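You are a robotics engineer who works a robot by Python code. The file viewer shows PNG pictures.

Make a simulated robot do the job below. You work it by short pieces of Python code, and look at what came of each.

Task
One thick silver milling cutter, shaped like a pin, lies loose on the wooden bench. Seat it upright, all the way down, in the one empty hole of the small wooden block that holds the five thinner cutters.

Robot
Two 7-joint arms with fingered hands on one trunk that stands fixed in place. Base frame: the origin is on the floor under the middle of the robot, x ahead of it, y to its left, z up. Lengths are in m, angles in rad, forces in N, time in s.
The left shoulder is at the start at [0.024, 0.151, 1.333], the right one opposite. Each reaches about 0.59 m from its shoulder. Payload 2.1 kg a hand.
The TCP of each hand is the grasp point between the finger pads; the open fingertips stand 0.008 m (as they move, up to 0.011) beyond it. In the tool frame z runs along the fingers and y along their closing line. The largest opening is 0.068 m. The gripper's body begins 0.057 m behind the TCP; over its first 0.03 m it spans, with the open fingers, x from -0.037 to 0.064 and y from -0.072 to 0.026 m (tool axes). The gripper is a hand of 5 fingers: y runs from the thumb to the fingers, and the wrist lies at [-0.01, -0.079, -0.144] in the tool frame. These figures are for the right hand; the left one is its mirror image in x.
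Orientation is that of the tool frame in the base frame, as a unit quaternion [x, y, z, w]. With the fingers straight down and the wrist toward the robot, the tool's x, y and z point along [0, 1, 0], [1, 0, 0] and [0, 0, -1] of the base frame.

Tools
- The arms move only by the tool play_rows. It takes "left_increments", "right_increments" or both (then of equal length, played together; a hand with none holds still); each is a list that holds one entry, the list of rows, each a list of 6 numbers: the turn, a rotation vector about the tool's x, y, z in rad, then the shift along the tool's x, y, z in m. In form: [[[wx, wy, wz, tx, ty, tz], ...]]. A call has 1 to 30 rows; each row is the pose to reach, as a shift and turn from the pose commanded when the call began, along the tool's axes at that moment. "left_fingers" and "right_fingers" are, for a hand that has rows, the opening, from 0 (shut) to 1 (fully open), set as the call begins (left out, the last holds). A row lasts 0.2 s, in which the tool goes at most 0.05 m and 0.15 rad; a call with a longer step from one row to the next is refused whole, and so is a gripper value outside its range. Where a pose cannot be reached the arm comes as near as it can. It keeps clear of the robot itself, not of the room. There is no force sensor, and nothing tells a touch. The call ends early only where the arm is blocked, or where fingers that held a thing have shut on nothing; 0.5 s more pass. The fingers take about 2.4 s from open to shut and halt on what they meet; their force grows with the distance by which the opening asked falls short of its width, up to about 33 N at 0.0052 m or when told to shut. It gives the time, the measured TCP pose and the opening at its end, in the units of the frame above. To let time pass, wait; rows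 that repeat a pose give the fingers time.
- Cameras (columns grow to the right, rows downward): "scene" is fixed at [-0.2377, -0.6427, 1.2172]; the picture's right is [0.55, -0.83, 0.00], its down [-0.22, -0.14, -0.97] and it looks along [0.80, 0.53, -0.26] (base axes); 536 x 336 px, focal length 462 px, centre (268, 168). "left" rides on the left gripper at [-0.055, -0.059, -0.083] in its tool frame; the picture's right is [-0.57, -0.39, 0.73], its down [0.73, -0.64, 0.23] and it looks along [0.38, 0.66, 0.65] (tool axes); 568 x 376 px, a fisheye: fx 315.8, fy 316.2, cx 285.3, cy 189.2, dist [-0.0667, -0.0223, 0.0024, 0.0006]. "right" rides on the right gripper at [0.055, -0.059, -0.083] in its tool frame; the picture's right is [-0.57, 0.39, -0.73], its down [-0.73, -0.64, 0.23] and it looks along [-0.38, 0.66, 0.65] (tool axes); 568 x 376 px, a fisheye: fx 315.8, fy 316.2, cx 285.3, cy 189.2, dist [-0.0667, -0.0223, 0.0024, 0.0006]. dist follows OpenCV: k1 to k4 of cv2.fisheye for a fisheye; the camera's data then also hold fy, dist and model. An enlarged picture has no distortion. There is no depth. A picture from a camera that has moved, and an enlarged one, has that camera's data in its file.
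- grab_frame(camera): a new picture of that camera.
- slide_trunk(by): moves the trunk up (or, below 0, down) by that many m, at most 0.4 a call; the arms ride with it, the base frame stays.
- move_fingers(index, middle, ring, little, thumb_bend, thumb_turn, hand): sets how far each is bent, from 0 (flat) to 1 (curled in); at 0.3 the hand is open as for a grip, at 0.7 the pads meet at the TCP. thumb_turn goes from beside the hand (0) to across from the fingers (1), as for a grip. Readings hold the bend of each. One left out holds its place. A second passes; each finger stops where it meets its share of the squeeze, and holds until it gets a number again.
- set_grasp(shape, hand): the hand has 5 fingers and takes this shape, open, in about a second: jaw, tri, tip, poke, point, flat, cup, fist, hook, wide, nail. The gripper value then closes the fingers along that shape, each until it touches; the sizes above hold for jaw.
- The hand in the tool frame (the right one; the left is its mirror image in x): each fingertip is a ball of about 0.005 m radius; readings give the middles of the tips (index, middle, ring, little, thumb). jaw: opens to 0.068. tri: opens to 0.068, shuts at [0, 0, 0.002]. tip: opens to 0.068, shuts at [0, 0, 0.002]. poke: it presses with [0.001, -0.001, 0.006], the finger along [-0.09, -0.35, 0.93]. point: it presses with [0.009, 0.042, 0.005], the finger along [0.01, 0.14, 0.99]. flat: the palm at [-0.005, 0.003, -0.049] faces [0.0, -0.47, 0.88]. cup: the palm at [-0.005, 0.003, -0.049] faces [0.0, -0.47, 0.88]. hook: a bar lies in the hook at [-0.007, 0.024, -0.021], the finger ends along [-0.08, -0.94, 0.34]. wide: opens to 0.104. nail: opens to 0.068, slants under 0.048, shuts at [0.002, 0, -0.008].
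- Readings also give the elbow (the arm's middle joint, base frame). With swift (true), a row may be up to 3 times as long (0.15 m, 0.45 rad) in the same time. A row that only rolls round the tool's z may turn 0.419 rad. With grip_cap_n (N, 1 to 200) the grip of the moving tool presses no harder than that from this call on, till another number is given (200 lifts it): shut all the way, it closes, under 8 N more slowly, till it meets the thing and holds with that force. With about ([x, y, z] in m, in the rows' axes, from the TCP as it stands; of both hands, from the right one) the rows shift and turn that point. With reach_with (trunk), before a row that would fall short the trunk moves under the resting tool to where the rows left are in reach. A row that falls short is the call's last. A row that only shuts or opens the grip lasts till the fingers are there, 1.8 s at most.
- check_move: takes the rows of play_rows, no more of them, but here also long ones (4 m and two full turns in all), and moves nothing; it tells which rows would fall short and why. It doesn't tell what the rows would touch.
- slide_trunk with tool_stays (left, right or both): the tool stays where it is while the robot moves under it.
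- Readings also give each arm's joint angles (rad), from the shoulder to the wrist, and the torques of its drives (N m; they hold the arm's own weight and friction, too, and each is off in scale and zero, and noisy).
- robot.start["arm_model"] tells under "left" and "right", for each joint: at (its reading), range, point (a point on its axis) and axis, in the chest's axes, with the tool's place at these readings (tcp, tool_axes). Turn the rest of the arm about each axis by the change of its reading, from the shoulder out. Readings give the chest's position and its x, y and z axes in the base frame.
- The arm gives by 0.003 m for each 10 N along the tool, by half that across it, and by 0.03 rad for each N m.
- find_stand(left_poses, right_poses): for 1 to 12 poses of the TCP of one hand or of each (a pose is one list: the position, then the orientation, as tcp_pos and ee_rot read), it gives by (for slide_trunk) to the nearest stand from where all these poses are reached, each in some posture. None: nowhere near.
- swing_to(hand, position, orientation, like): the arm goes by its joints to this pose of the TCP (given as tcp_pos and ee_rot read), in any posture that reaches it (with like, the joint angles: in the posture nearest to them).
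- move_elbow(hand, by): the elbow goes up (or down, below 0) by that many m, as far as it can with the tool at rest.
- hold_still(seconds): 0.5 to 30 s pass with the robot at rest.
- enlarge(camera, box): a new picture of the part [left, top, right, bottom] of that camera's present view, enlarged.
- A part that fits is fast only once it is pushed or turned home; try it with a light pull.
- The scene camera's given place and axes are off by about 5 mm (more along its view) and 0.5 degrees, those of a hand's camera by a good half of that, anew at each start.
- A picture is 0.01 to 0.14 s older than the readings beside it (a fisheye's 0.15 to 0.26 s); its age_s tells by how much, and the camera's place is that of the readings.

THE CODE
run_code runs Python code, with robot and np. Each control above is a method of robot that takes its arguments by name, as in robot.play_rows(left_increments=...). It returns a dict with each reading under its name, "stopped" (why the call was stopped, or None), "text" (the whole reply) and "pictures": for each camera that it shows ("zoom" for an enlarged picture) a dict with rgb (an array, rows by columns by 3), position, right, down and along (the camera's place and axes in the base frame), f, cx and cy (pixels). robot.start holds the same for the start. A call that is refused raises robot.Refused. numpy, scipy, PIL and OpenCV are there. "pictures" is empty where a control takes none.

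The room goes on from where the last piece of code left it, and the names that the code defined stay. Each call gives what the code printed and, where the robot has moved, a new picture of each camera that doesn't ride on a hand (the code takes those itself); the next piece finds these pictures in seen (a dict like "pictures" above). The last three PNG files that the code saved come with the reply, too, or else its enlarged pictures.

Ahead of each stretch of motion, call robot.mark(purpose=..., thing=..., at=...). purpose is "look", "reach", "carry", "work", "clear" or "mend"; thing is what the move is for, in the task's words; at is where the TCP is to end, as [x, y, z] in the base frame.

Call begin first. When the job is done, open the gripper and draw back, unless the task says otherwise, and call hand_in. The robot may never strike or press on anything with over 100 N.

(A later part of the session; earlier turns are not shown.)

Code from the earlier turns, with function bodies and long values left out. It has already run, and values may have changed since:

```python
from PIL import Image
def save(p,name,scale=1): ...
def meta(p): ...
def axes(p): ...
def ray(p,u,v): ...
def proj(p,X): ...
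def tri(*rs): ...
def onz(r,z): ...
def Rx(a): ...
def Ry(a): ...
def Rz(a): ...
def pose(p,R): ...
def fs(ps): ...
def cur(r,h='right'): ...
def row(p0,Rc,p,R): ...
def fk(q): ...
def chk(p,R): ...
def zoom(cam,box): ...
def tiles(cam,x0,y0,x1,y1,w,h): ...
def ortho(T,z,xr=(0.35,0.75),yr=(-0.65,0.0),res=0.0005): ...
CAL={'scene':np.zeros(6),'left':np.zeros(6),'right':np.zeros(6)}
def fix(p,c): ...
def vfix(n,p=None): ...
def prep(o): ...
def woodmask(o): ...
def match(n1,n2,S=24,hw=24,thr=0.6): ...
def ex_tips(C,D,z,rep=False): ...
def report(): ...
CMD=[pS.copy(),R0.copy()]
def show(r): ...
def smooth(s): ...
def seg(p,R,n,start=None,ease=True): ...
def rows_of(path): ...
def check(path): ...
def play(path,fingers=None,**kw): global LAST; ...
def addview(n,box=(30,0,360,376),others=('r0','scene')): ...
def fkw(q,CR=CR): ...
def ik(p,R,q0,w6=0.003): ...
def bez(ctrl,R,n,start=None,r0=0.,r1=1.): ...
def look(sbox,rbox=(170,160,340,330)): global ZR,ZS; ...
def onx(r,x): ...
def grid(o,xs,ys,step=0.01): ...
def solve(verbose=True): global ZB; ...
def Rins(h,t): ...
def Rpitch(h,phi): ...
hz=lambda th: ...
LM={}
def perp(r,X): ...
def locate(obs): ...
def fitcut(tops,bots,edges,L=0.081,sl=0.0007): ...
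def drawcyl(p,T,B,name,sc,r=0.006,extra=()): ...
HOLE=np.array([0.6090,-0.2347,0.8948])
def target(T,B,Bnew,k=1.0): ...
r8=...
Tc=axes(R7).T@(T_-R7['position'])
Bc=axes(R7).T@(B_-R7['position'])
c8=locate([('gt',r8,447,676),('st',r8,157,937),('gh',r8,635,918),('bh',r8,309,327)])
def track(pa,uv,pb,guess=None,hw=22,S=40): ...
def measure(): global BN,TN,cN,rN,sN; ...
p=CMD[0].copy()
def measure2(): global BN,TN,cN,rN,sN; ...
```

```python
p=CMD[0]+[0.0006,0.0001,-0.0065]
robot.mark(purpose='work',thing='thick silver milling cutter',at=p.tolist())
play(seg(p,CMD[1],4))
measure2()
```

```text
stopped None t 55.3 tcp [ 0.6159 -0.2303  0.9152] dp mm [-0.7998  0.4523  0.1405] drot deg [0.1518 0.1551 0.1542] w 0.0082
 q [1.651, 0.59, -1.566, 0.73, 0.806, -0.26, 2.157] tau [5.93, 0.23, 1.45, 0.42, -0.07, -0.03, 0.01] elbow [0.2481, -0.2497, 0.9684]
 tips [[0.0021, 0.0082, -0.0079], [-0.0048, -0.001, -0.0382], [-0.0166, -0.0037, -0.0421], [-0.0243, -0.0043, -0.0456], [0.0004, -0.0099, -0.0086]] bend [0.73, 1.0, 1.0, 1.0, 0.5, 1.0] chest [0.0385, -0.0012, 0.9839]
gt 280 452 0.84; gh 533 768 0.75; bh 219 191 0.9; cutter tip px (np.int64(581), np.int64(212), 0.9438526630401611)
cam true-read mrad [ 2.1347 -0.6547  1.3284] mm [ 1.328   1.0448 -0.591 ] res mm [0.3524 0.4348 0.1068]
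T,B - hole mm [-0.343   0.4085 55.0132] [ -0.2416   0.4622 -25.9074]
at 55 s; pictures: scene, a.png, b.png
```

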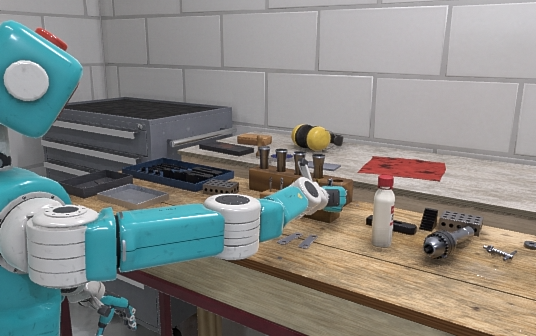

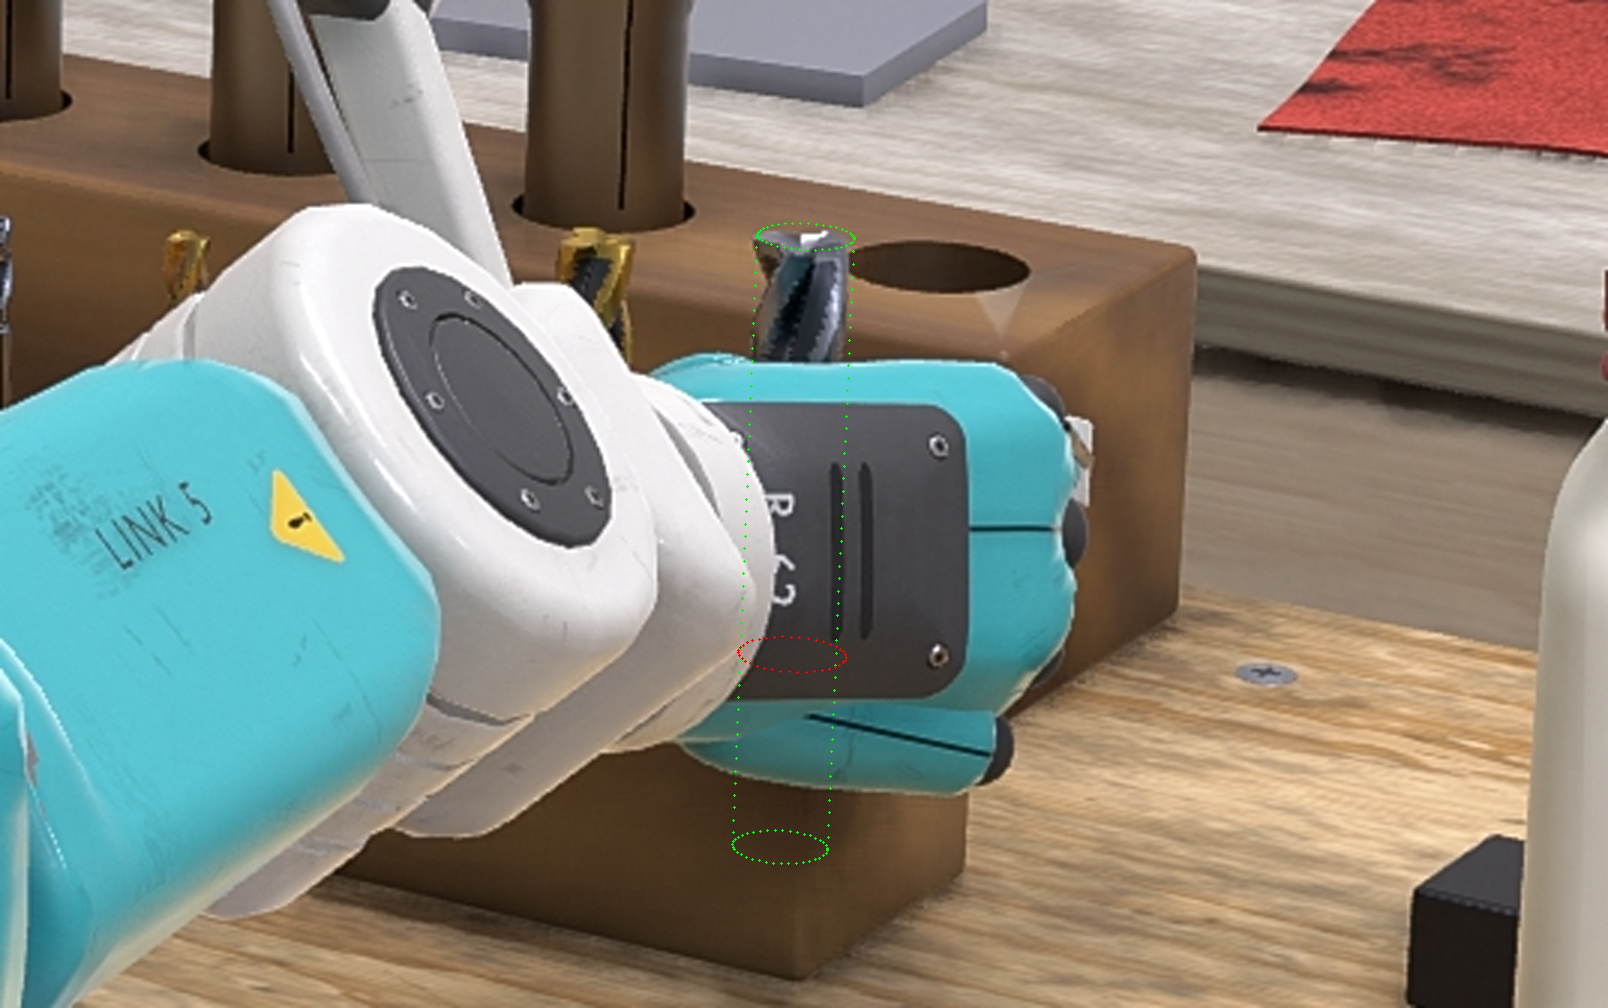

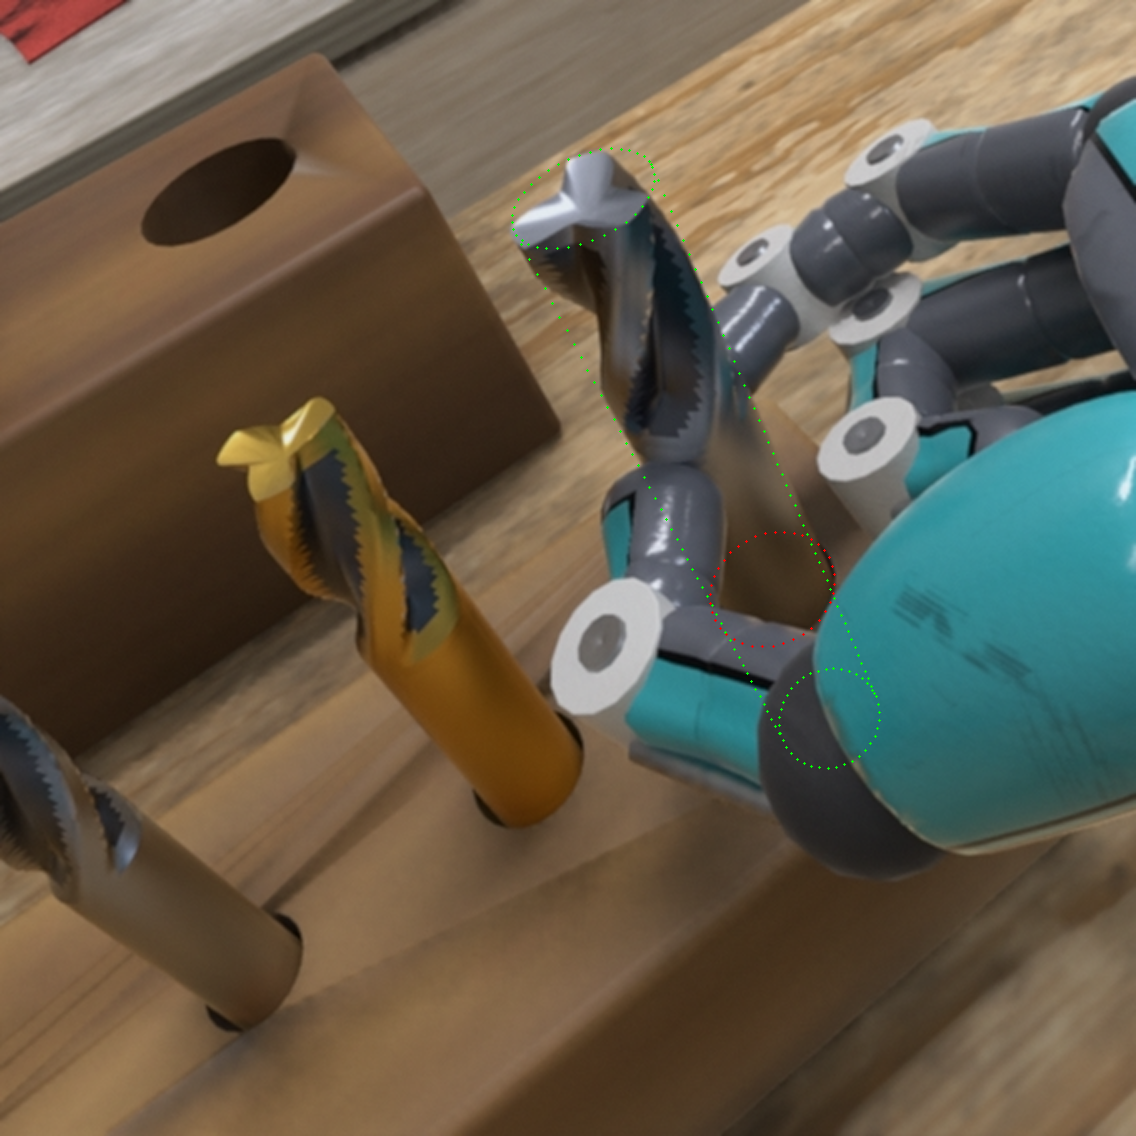

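```python
sa=zoom('scene',[316,170,346,189])
play(seg(CMD[0]+[0,0,-0.0015],CMD[1],2))
sb=zoom('scene',[316,170,346,189])
u0=(2*proj(vfix('scene',sa),TN)).astype(int)
print(u0,track(sa,tuple(u0+[0,30]),sb,hw=70),'px per mm',2*sa['f']/0.98/1000)
measure2()
Image.fromarray(np.hstack([sa['rgb'],sb['rgb']])).save('c.png')
```

```text
stopped None t 56.0 tcp [ 0.6162 -0.2296  0.9143] dp mm [-0.4998  1.1523  0.7405] drot deg [0.2649 0.0239 0.0735] w 0.0082
 q [1.649, 0.576, -1.574, 0.707, 0.826, -0.246, 2.143] tau [4.94, -0.6, 1.09, 0.15, -0.03, -0.07, -0.06] elbow [0.2519, -0.2484, 0.9689]
 tips [[0.0021, 0.0082, -0.0079], [-0.0048, -0.001, -0.0382], [-0.0166, -0.0037, -0.0421], [-0.0243, -0.0043, -0.0456], [0.0019, -0.0102, -0.0081]] bend [0.73, 1.0, 1.0, 1.0, 0.5, 1.0] chest [0.0382, -0.0011, 0.9839]
[507 322] (np.int64(495), np.int64(344), 0.9517120718955994) px per mm 15.071836734693878
gt 275 439 0.83; gh 530 760 0.73; bh 216 184 0.89; cutter tip px (np.int64(575), np.int64(204), 0.9496145248413086)
cam true-read mrad [1.8215 0.8852 0.1063] mm [ 0.6446  1.2652 -0.6518] res mm [0.1488 0.351  0.1459]
T,B - hole mm [-0.0123  0.6055 53.3086] [  0.2815   0.7943 -27.6113]
at 56 s; pictures: scene, a.png, b.png, c.png
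```

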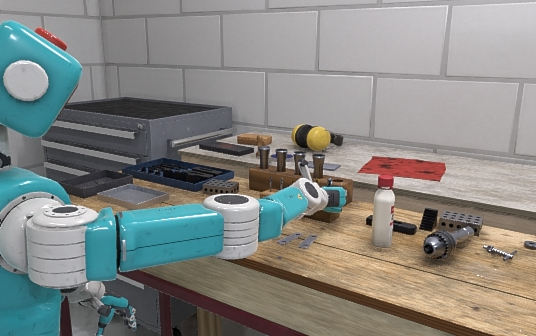

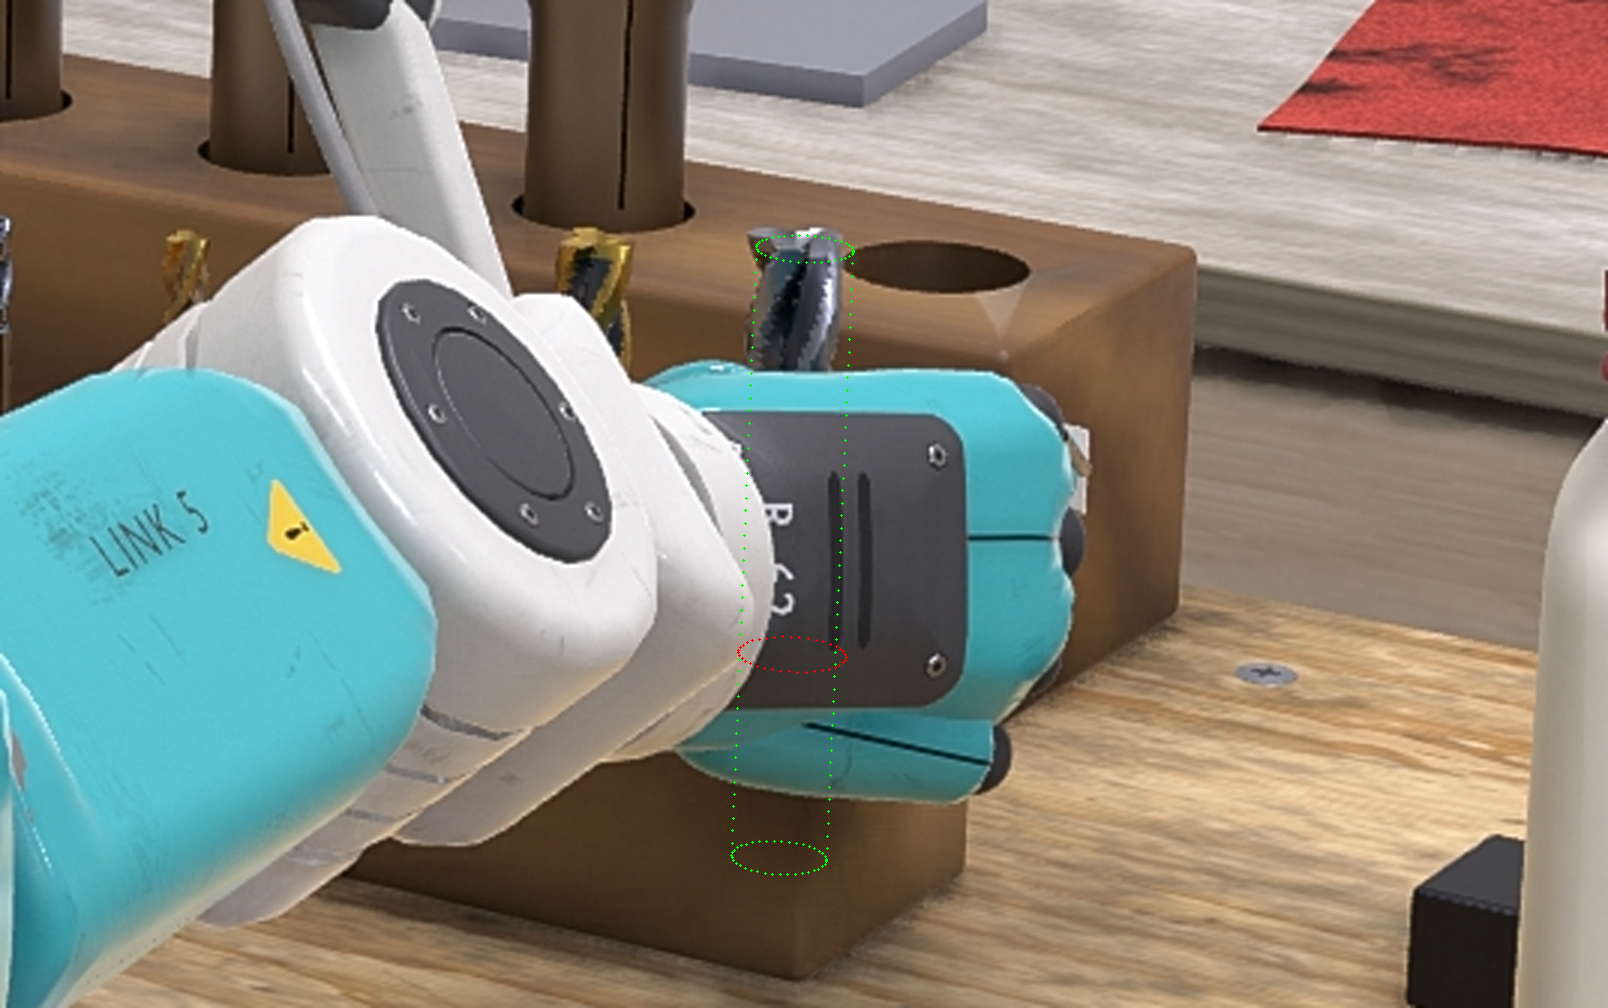

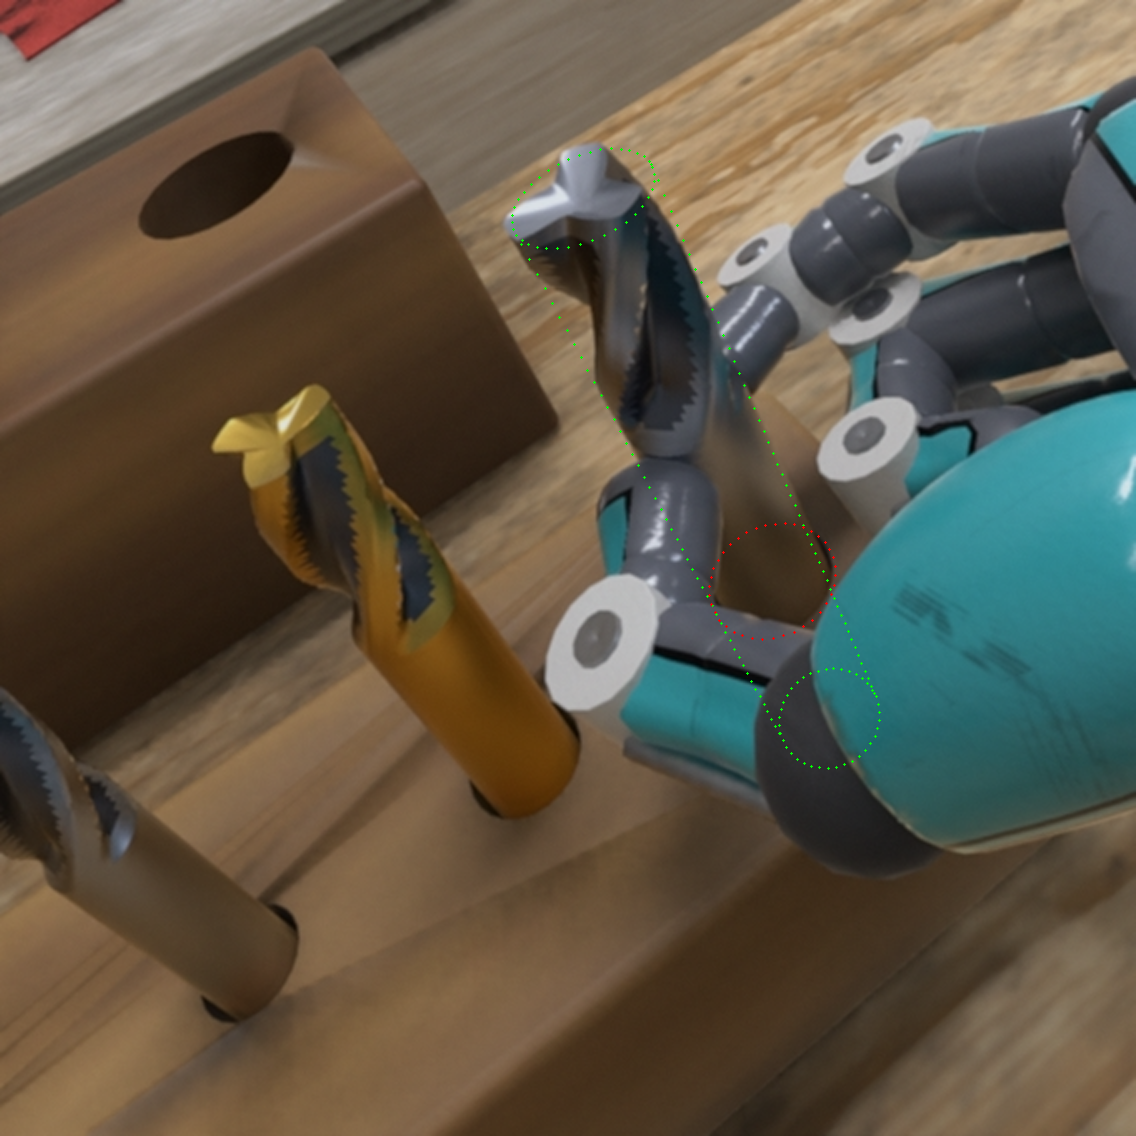

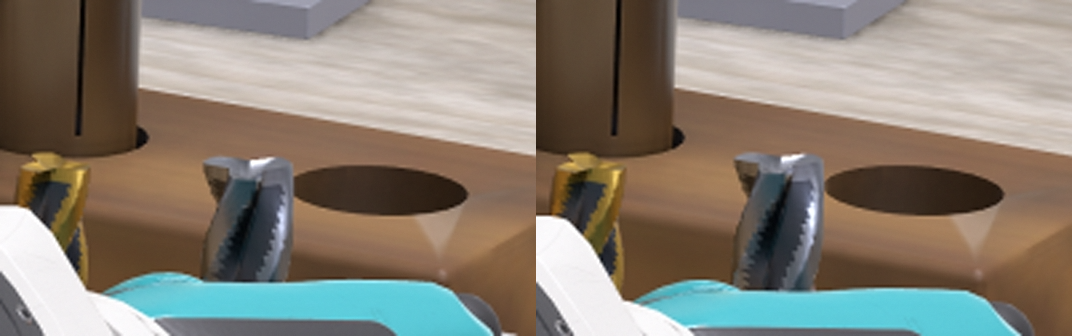

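```python
robot.mark(purpose='clear',thing='thick silver milling cutter',at=[0.48,-0.27,1.03])
play([(CMD[0]+[0,0,0.0008],CMD[1])],fingers=0.35)
measure2()
```

```text
stopped None t 57.4 tcp [ 0.6162 -0.2301  0.9143] dp mm [-0.4998  0.6523 -0.0595] drot deg [0.1518 0.1551 0.1542] w 0.024
 q [1.649, 0.581, -1.569, 0.716, 0.817, -0.251, 2.149] tau [7.11, -0.05, 1.69, 0.29, -0.06, 0.2, 0.01] elbow [0.2504, -0.2513, 0.9663]
 tips [[0.0011, 0.017, -0.0081], [-0.0044, -0.0021, -0.032], [-0.0165, -0.0055, -0.038], [-0.0239, -0.0047, -0.0411], [0.001, -0.0168, -0.0076]] bend [0.65, 0.94, 0.96, 0.97, 0.44, 1.0] chest [0.0387, -0.0013, 0.9839]
gt 269 435 0.82; gh 473 723 0.39; bh 212 182 0.88; cutter tip px (np.int64(586), np.int64(180), 0.9633283615112305)
cam true-read mrad [-3.9327  4.7858  6.2871] mm [-6.3252 -0.3346  2.4973] res mm [1.4745 2.1697 0.6447]
T,B - hole mm [-6.9426 -1.3036 56.2854] [ -7.0365  -1.6518 -24.6345]
at 57 s; pictures: scene, a.png, b.png
```

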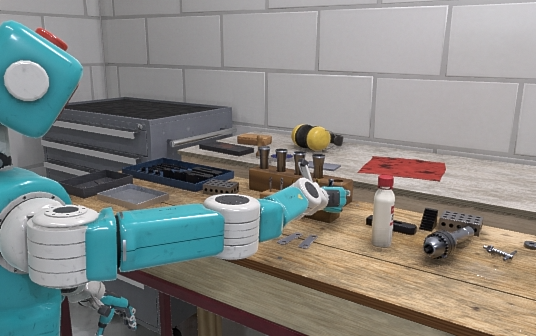

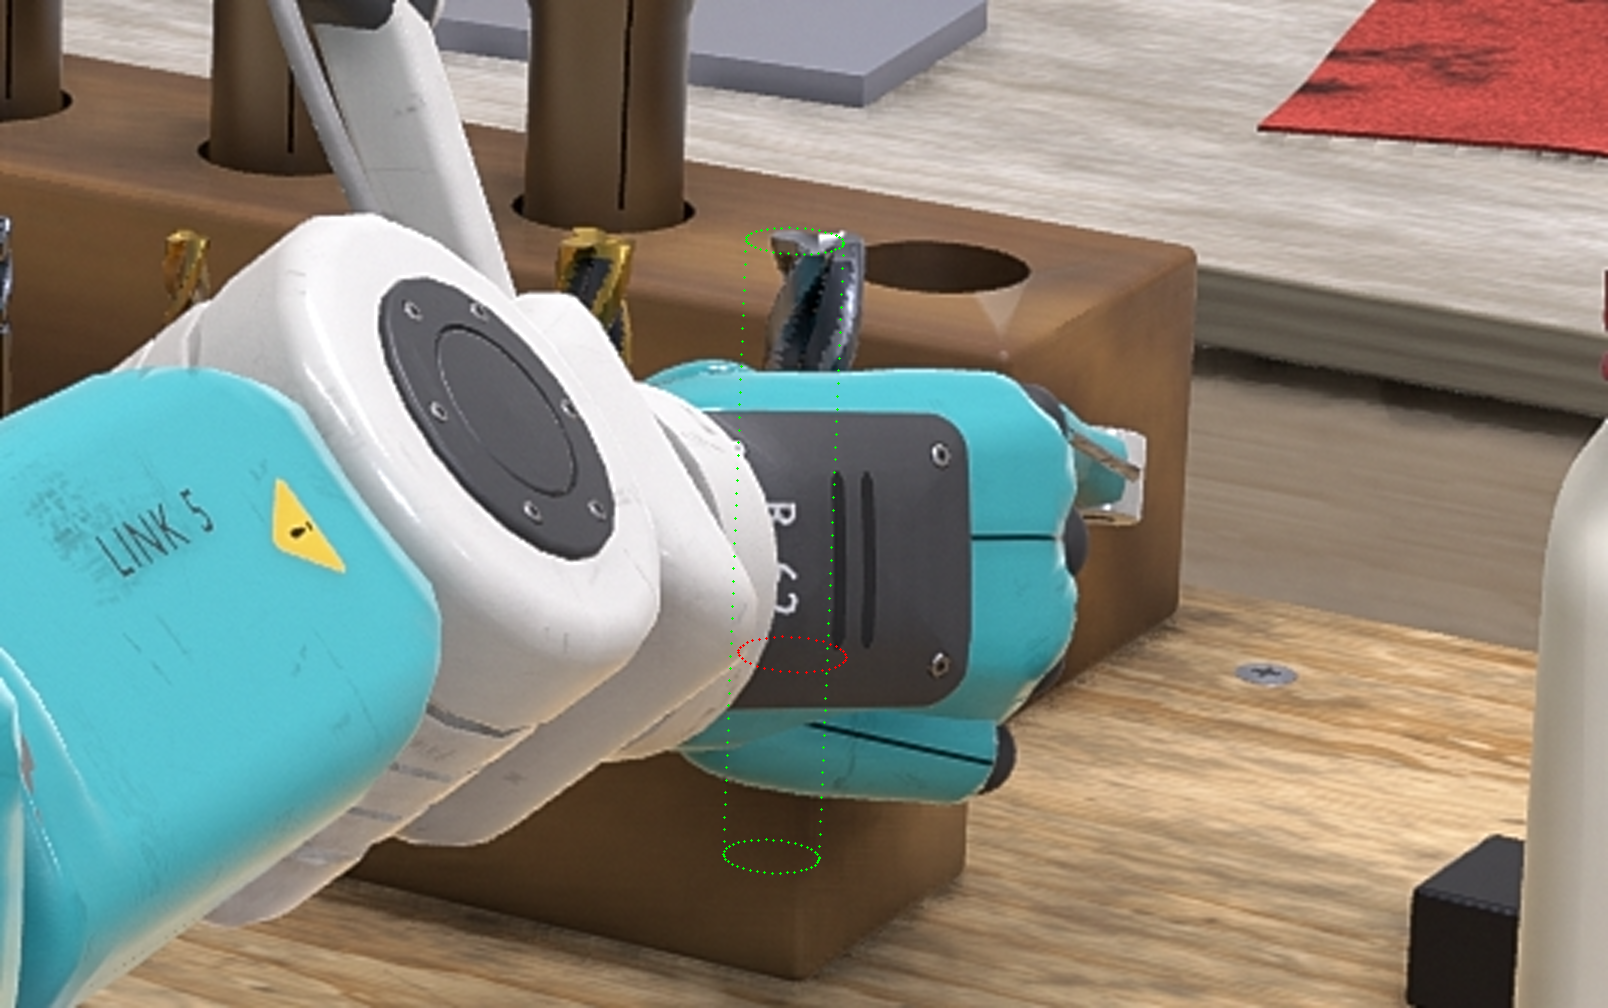

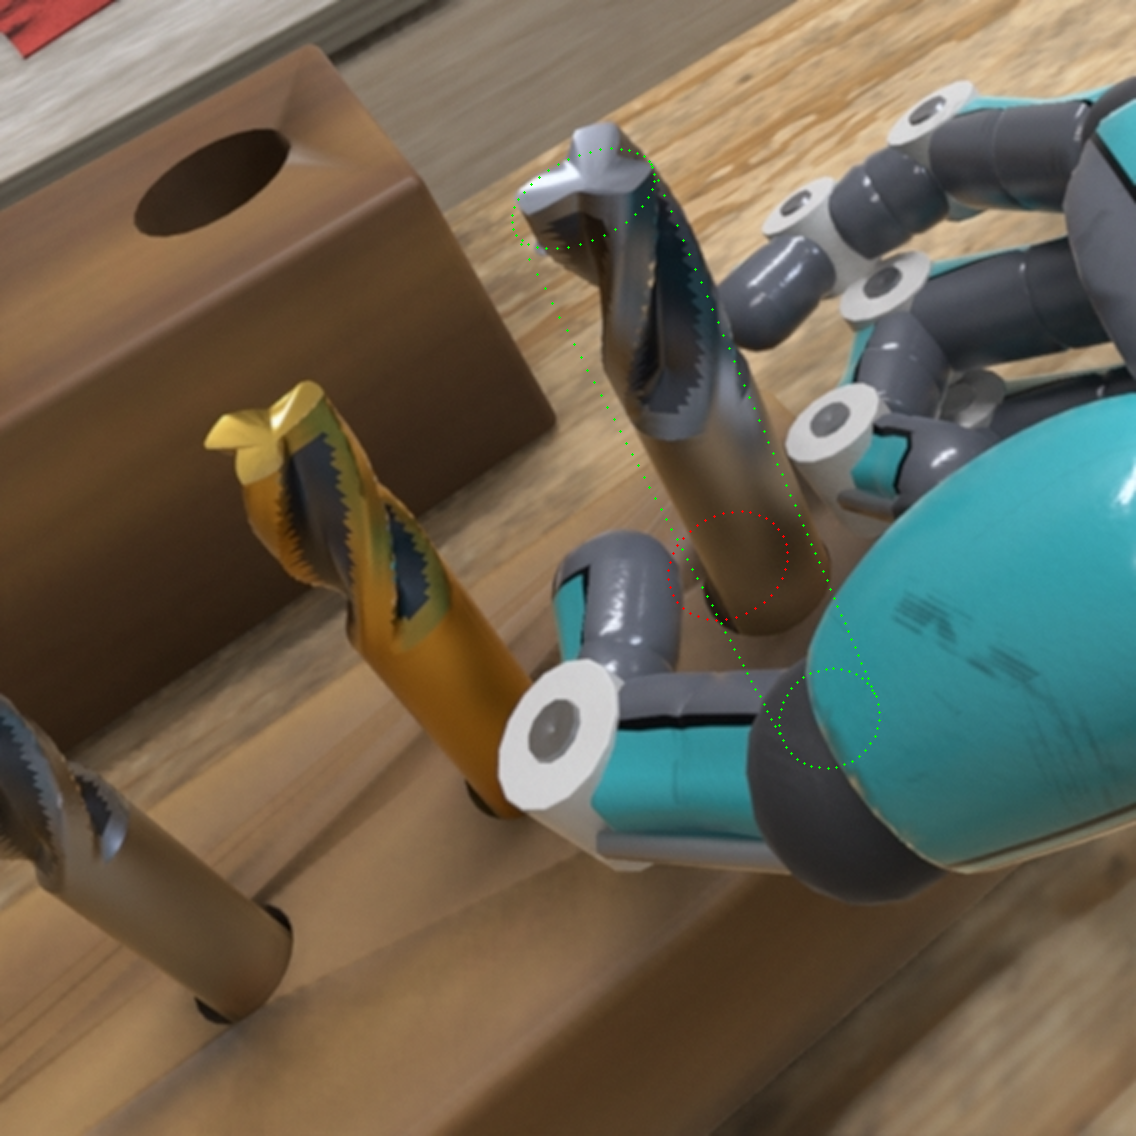

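```python
bk=-Rz(36)@np.array([1,0,0.]);p=CMD[0].copy()
path1=seg(p+0.04*bk+[0,0,0.014],CMD[1],4)
path2=bez([p+0.065*bk+[0,0,0.04],[0.48,-0.26,1.02]],Rz(-8)@CMD[1],7,start=path1[-1])
if check(path1+path2):
    robot.mark(purpose='clear',thing='thick silver milling cutter',at=[0.48,-0.26,1.02])
    play(path1);play(path2,fingers=1)
    sF=vfix('scene',zoom('scene',[300,175,360,225]));save(sF,'a.png',2)
    g=robot.grab_frame(camera='right')['pictures']['right'];save(g,'b.png',2)
    c=proj(fix(g,CAL['right']),HOLE+[0,0.03,0.02]);print(c)
    rF=zoom('right',[c[0]-75,c[1]-65,c[0]+75,min(376,c[1]+65)]);save(rF,'c.png',2)
```

```text
every row is in reach
right fingertips at the last pose, as now bent (base frame): [[0.481, -0.278, 1.023], [0.45, -0.273, 1.025], [0.441, -0.275, 1.016], [0.435, -0.278, 1.01], [0.465, -0.248, 1.023]]
stopped None t 59.2 tcp [ 0.5843 -0.2543  0.9281] dp mm [-0.0391 -0.0363 -0.2595] drot deg [ 0.1377 -0.0178  0.2504] w 0.0242
 q [1.679, 0.838, -1.559, 1.087, 0.66, -0.363, 2.313] tau [6.59, -0.46, 2.27, 0.06, -0.04, 0.26, -0.01] elbow [0.2178, -0.2992, 0.9751]
 tips [[0.0011, 0.017, -0.0081], [-0.0048, -0.0027, -0.0325], [-0.0161, -0.0048, -0.0369], [-0.0242, -0.0047, -0.0405], [0.001, -0.0168, -0.0076]] bend [0.65, 0.93, 0.96, 0.97, 0.44, 1.0] chest [0.0372, -0.0021, 0.9844]
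stopped None t 61.6 tcp [ 0.4799 -0.2614  1.0194] dp mm [-0.1 -1.4 -0.6] drot deg [0.0539 0.1114 0.1638] w 0.0681
 q [1.902, 1.248, -1.442, 1.868, 0.679, -0.969, 2.407] tau [4.48, -1.26, 2.94, -0.12, -0.18, 0.2, -0.03] elbow [0.1432, -0.3495, 1.0005]
 tips [[-0.0001, 0.0393, 0.0001], [-0.0048, -0.0027, -0.0325], [-0.0161, -0.0048, -0.0369], [-0.0242, -0.0047, -0.0405], [0.0002, -0.0385, -0.0001]] bend [0.33, 0.93, 0.96, 0.97, 0.16, 0.99] chest [0.0377, -0.0019, 0.9846]
[184.0654 298.1671]
at 62 s; pictures: scene, a.png, b.png, c.png
```

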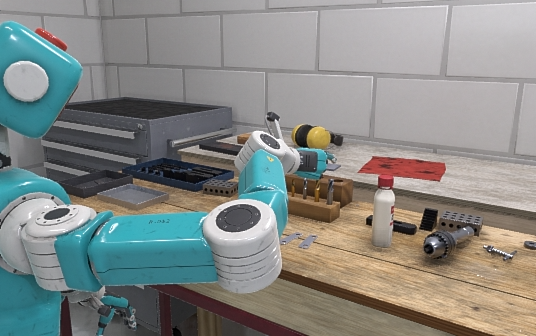

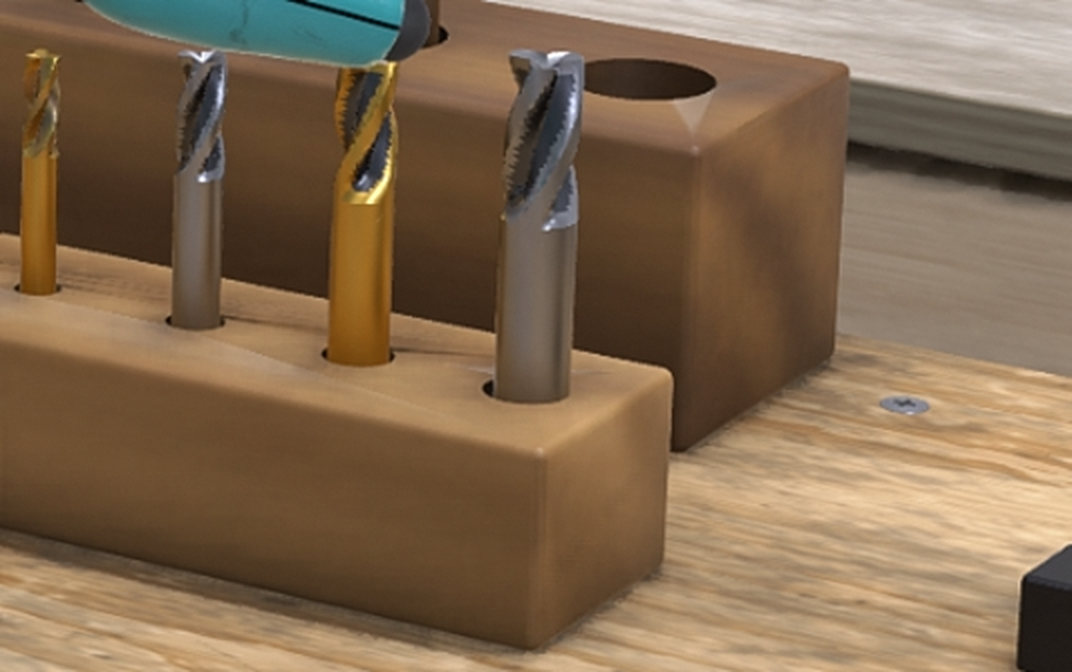

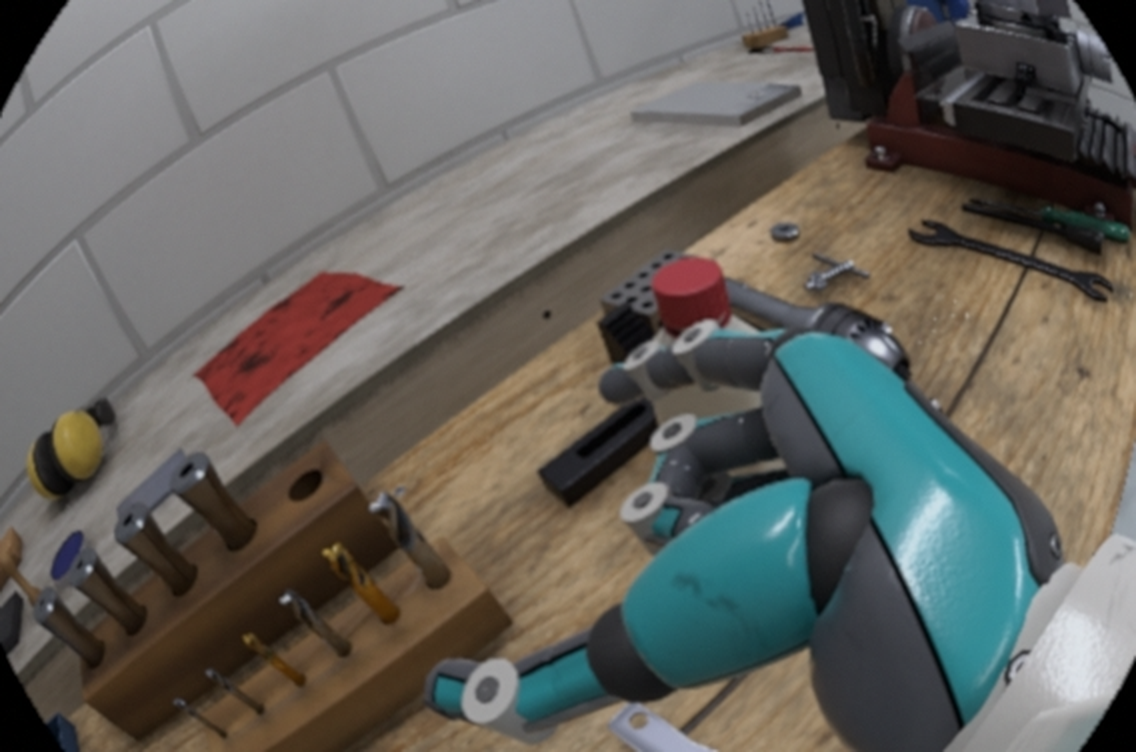

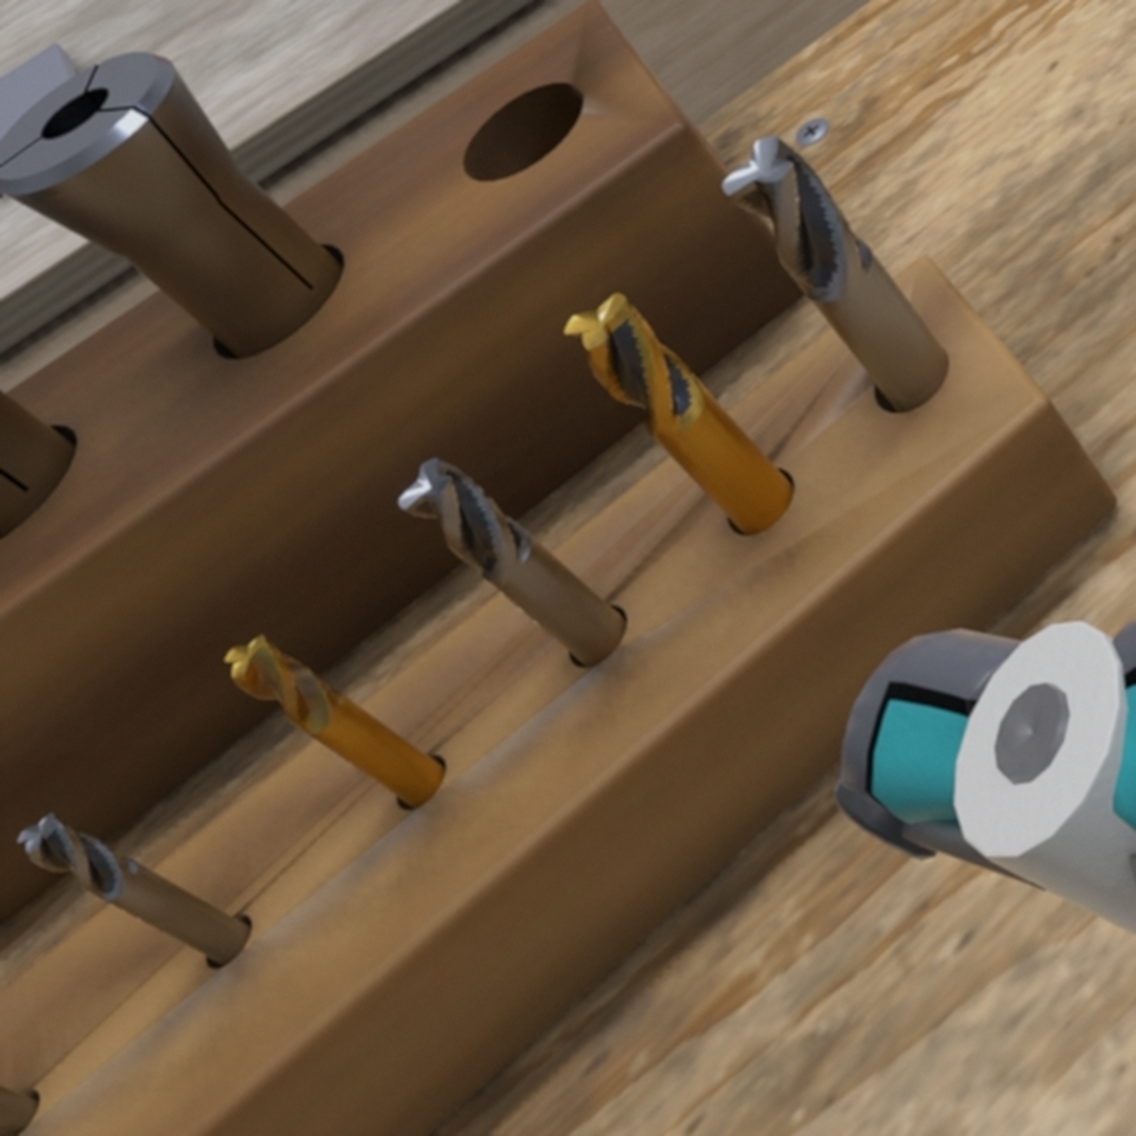

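Request:
hand_in()

```text
Handed in.
```

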